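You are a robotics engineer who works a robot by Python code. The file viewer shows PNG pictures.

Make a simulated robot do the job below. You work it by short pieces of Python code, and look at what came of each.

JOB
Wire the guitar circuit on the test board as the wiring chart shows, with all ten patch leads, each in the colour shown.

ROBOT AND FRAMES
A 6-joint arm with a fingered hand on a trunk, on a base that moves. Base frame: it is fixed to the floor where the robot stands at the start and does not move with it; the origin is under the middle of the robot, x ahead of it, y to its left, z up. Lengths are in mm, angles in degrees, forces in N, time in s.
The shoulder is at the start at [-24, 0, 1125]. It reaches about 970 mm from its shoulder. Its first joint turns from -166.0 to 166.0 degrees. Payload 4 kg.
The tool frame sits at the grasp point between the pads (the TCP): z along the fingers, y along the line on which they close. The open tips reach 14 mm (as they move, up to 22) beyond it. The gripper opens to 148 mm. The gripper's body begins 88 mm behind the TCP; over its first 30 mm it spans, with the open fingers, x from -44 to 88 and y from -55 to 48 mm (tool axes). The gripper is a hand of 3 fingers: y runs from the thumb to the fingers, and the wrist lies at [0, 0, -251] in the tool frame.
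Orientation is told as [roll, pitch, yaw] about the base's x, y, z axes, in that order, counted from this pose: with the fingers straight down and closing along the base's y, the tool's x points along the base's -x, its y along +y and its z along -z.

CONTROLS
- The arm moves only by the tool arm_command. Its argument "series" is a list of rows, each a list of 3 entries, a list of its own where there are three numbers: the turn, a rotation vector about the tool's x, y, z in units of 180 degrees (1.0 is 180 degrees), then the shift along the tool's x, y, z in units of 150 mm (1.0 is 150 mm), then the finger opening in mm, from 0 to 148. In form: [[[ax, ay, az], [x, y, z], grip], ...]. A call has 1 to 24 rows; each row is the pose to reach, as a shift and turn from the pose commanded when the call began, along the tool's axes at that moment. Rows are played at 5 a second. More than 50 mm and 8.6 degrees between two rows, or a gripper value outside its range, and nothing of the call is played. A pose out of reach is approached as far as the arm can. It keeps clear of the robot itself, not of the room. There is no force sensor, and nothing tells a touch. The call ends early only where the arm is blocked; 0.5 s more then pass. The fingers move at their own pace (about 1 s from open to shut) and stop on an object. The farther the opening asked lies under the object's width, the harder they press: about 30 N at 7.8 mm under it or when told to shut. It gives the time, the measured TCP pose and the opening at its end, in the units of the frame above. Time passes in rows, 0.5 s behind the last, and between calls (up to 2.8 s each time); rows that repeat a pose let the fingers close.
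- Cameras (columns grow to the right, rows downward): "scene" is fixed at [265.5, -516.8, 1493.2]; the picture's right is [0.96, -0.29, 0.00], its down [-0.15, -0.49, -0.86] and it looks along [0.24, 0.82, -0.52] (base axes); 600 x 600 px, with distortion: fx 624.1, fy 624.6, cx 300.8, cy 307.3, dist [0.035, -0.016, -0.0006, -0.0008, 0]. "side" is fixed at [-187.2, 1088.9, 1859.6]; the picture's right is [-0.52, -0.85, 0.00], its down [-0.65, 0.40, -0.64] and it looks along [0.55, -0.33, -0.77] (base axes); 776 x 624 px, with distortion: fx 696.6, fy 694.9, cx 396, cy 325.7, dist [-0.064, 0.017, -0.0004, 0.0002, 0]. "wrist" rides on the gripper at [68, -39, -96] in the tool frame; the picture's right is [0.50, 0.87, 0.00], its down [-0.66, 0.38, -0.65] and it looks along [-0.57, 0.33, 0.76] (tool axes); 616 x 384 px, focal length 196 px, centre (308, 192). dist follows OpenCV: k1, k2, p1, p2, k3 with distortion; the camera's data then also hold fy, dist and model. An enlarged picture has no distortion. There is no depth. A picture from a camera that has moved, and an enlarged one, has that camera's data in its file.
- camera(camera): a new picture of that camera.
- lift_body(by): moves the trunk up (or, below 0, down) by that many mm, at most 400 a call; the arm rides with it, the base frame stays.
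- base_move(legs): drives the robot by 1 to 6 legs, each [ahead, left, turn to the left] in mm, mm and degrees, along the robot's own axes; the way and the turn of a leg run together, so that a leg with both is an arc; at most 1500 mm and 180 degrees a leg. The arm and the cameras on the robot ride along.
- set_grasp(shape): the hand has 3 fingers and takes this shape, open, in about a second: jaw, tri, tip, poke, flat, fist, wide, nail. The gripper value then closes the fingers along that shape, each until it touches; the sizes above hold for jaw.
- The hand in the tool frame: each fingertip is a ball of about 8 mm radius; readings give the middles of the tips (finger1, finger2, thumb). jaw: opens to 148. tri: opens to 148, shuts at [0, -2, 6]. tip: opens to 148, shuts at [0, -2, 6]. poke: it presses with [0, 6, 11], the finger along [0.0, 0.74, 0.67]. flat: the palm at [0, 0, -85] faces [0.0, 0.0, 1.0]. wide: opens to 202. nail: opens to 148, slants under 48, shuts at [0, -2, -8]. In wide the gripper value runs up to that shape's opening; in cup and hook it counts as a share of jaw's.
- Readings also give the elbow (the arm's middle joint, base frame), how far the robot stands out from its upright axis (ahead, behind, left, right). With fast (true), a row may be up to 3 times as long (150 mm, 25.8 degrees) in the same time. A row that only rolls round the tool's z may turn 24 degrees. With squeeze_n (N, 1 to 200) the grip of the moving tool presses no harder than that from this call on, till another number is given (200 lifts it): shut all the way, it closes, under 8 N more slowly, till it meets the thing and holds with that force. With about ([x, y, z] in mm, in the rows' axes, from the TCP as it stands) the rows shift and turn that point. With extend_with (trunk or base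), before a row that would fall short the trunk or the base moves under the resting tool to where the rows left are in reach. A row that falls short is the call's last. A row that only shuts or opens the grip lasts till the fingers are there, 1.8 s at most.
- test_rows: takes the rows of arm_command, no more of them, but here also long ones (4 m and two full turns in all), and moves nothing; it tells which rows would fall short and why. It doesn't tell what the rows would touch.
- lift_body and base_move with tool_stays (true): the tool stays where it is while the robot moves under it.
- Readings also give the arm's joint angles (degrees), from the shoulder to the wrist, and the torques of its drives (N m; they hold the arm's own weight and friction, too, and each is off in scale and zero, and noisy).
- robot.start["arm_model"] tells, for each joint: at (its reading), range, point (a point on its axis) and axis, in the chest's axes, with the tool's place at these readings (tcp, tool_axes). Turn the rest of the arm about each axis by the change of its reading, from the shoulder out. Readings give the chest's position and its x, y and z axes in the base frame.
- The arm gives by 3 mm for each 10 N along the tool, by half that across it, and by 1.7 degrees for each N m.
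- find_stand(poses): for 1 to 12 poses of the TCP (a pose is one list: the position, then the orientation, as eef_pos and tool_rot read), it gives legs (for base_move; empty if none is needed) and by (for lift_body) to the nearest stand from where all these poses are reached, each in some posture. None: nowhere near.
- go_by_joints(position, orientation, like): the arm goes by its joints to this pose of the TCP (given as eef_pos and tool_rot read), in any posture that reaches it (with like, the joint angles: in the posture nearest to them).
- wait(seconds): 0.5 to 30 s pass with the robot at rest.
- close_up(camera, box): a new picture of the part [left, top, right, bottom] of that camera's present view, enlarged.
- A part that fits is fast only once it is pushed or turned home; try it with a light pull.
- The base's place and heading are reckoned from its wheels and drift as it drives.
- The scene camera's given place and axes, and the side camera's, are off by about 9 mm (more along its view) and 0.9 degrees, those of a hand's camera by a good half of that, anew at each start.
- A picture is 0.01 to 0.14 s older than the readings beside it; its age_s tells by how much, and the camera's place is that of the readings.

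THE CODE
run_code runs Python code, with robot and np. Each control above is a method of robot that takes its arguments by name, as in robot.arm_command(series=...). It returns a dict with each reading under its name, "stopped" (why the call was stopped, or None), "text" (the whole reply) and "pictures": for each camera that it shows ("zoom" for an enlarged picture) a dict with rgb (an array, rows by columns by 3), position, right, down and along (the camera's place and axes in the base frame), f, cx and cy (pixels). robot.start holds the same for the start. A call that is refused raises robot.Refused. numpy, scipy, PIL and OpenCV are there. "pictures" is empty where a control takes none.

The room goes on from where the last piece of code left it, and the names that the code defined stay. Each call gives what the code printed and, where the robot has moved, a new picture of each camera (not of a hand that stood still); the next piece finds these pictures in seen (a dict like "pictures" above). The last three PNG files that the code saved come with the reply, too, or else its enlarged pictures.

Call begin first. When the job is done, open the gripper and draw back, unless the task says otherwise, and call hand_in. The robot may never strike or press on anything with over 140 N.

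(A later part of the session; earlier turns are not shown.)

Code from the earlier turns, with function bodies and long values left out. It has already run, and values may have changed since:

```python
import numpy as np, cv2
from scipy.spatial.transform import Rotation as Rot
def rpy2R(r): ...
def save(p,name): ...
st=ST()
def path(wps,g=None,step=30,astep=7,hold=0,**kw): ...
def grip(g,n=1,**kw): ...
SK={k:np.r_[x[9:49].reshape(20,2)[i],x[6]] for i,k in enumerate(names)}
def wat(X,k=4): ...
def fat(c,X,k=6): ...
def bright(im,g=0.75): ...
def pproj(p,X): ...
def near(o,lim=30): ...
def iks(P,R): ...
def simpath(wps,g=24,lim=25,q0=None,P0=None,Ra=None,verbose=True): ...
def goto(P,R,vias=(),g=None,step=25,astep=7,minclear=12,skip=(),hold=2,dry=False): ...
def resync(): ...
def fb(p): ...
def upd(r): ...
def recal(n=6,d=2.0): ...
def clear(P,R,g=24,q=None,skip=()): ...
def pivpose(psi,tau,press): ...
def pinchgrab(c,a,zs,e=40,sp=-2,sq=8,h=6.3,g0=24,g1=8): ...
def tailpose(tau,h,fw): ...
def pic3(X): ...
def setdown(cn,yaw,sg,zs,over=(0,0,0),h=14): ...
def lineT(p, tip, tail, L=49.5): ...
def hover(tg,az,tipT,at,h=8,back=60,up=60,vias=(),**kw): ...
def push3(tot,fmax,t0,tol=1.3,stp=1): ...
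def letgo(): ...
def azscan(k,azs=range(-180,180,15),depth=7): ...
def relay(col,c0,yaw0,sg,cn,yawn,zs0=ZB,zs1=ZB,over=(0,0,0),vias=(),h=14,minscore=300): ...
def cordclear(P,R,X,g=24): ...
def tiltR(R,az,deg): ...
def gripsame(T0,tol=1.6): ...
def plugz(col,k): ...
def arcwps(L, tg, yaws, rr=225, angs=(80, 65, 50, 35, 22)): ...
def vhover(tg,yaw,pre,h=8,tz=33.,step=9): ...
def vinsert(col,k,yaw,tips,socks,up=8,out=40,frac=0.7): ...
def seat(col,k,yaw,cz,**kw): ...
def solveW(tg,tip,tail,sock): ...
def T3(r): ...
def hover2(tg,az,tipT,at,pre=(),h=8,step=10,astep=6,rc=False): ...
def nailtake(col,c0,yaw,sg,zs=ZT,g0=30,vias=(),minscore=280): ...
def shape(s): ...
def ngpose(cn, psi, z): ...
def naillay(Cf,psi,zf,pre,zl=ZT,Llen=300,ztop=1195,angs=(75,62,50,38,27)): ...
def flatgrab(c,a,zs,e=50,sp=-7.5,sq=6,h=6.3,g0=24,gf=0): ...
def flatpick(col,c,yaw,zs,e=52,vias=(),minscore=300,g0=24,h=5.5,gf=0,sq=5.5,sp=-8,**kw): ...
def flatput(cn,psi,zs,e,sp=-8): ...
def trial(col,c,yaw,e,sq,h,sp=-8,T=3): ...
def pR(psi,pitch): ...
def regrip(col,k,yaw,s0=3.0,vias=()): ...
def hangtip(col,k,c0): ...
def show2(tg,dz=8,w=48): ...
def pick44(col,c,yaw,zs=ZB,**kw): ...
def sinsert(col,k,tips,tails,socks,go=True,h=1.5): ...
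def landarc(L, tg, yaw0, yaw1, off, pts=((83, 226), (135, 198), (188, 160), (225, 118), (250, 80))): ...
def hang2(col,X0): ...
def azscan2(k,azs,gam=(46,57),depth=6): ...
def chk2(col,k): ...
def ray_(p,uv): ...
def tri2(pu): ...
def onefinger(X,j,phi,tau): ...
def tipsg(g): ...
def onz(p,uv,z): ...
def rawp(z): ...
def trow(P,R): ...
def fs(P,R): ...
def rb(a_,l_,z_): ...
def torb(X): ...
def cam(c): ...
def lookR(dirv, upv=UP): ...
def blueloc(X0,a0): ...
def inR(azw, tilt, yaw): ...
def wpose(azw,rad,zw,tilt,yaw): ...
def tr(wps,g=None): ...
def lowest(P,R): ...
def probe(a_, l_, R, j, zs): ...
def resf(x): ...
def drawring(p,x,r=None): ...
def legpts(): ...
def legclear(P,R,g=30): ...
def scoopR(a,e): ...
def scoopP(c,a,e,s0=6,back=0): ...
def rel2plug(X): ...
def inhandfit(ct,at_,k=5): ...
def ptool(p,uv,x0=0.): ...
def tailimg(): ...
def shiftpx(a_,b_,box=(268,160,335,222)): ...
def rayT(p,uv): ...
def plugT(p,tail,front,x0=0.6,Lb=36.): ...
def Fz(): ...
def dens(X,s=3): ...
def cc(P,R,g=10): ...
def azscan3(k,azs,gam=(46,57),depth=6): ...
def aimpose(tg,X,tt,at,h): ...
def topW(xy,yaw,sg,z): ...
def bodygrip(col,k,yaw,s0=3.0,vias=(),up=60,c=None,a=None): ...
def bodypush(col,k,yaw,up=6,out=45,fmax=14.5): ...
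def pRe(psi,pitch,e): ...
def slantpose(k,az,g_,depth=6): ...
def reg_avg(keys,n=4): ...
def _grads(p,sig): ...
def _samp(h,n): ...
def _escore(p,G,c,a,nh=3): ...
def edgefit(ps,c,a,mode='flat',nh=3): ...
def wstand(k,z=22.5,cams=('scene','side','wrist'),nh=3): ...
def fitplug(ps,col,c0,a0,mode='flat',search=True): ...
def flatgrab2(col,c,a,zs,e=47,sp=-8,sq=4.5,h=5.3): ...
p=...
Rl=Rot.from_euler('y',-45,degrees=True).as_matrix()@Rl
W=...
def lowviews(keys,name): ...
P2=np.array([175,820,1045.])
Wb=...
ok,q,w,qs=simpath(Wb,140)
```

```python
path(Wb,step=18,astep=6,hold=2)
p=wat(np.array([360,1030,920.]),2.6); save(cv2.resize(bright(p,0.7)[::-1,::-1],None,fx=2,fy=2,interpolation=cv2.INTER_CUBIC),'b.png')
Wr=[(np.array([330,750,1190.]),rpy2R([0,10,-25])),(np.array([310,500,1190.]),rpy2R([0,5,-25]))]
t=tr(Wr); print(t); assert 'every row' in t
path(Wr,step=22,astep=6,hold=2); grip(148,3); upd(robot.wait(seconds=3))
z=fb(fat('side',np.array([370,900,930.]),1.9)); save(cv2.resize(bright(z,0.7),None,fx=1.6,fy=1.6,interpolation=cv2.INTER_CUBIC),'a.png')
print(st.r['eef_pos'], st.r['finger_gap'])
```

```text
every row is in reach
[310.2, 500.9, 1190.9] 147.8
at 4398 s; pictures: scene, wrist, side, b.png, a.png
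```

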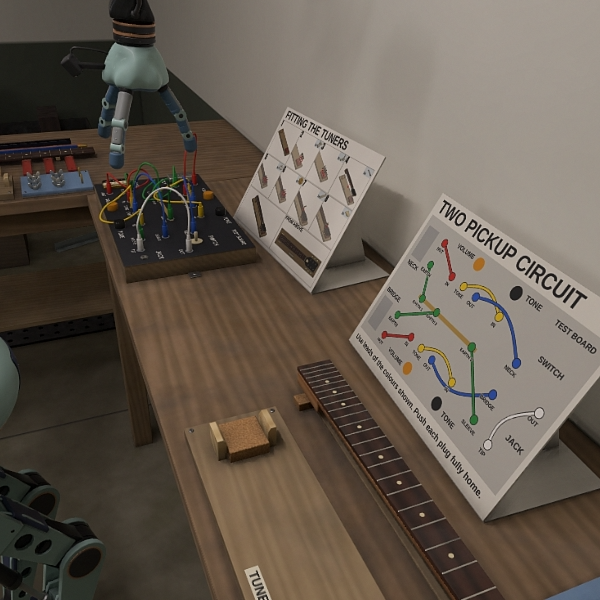

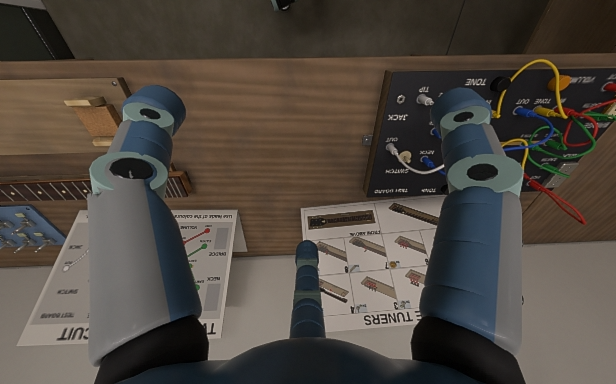

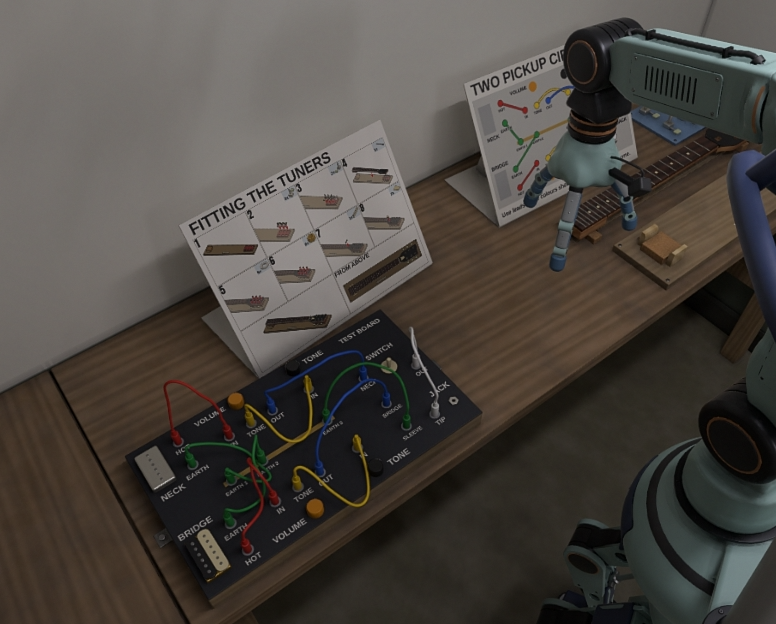

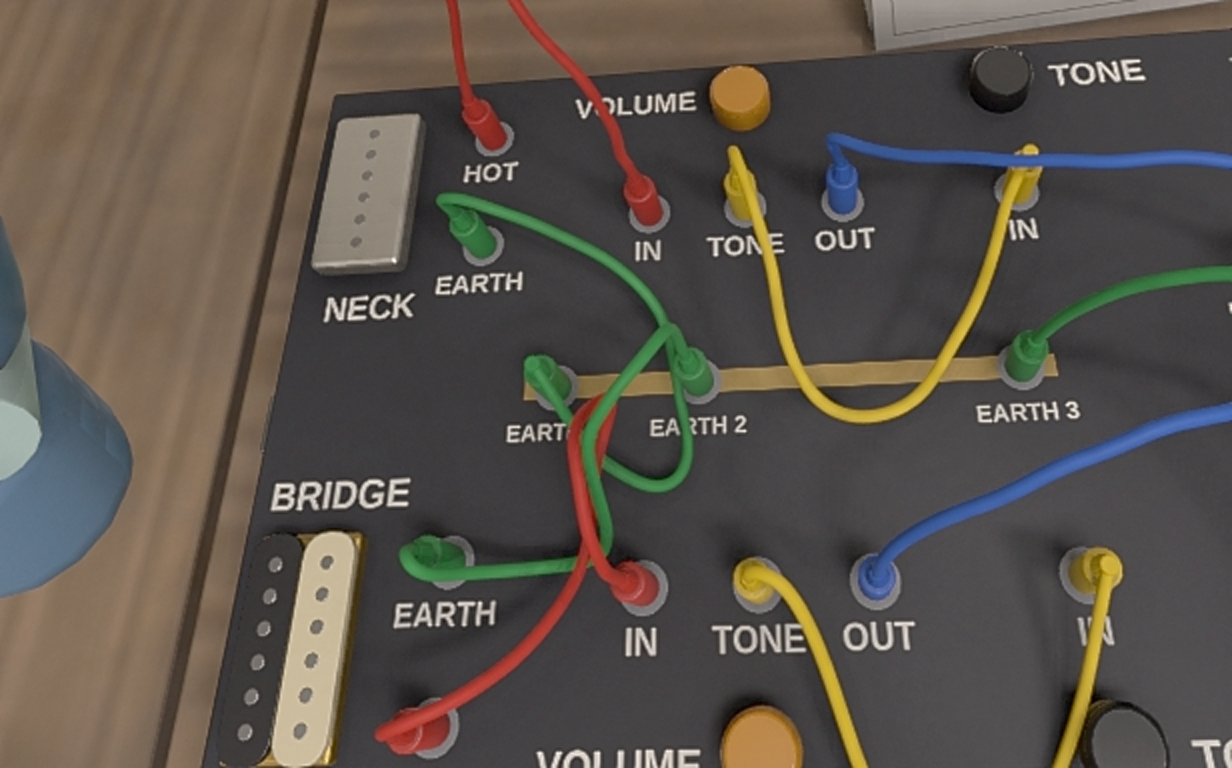

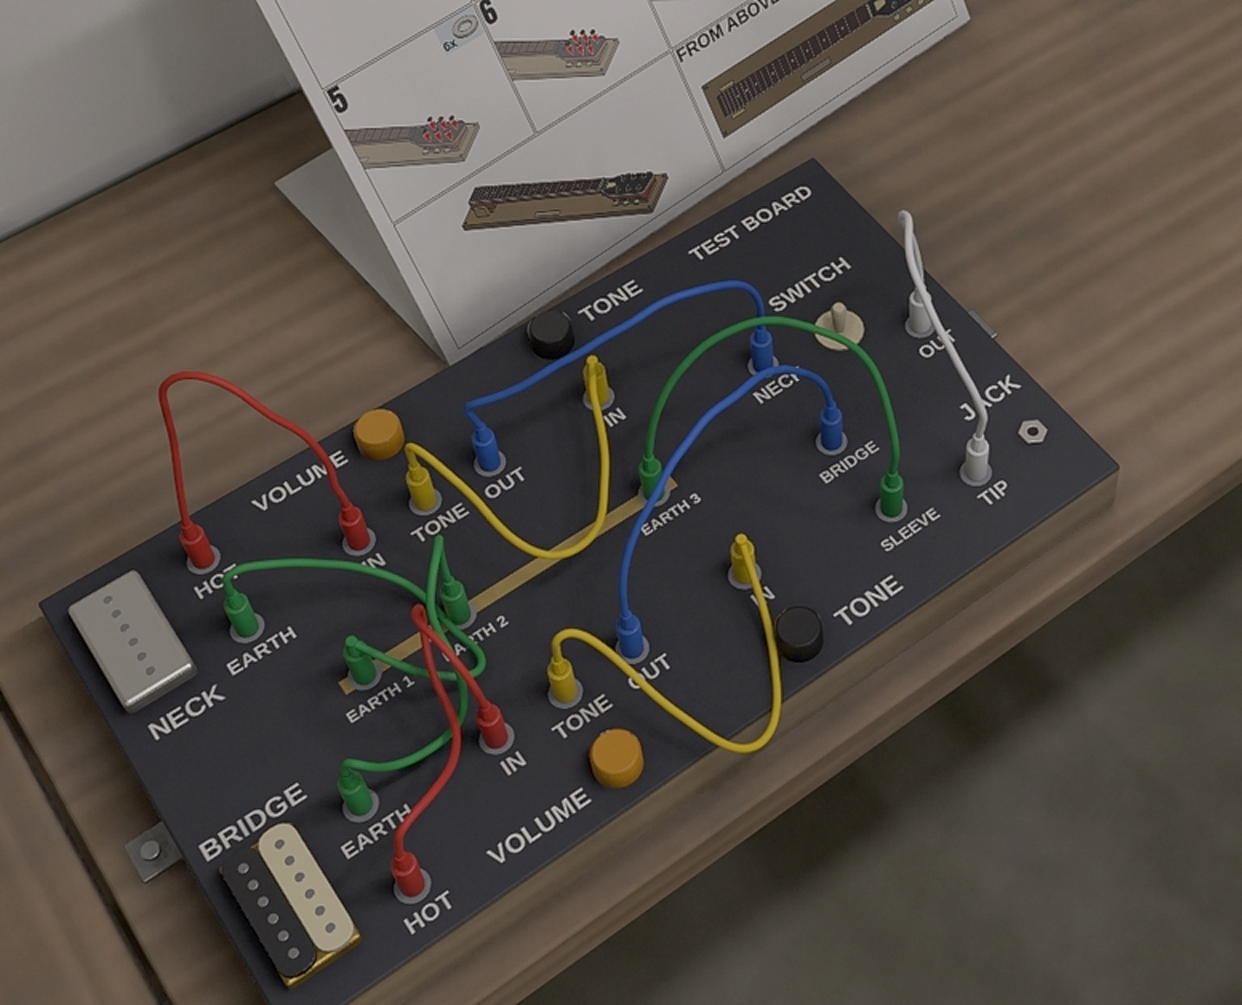

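Request:
hand_in()

```text
Handed in.
```

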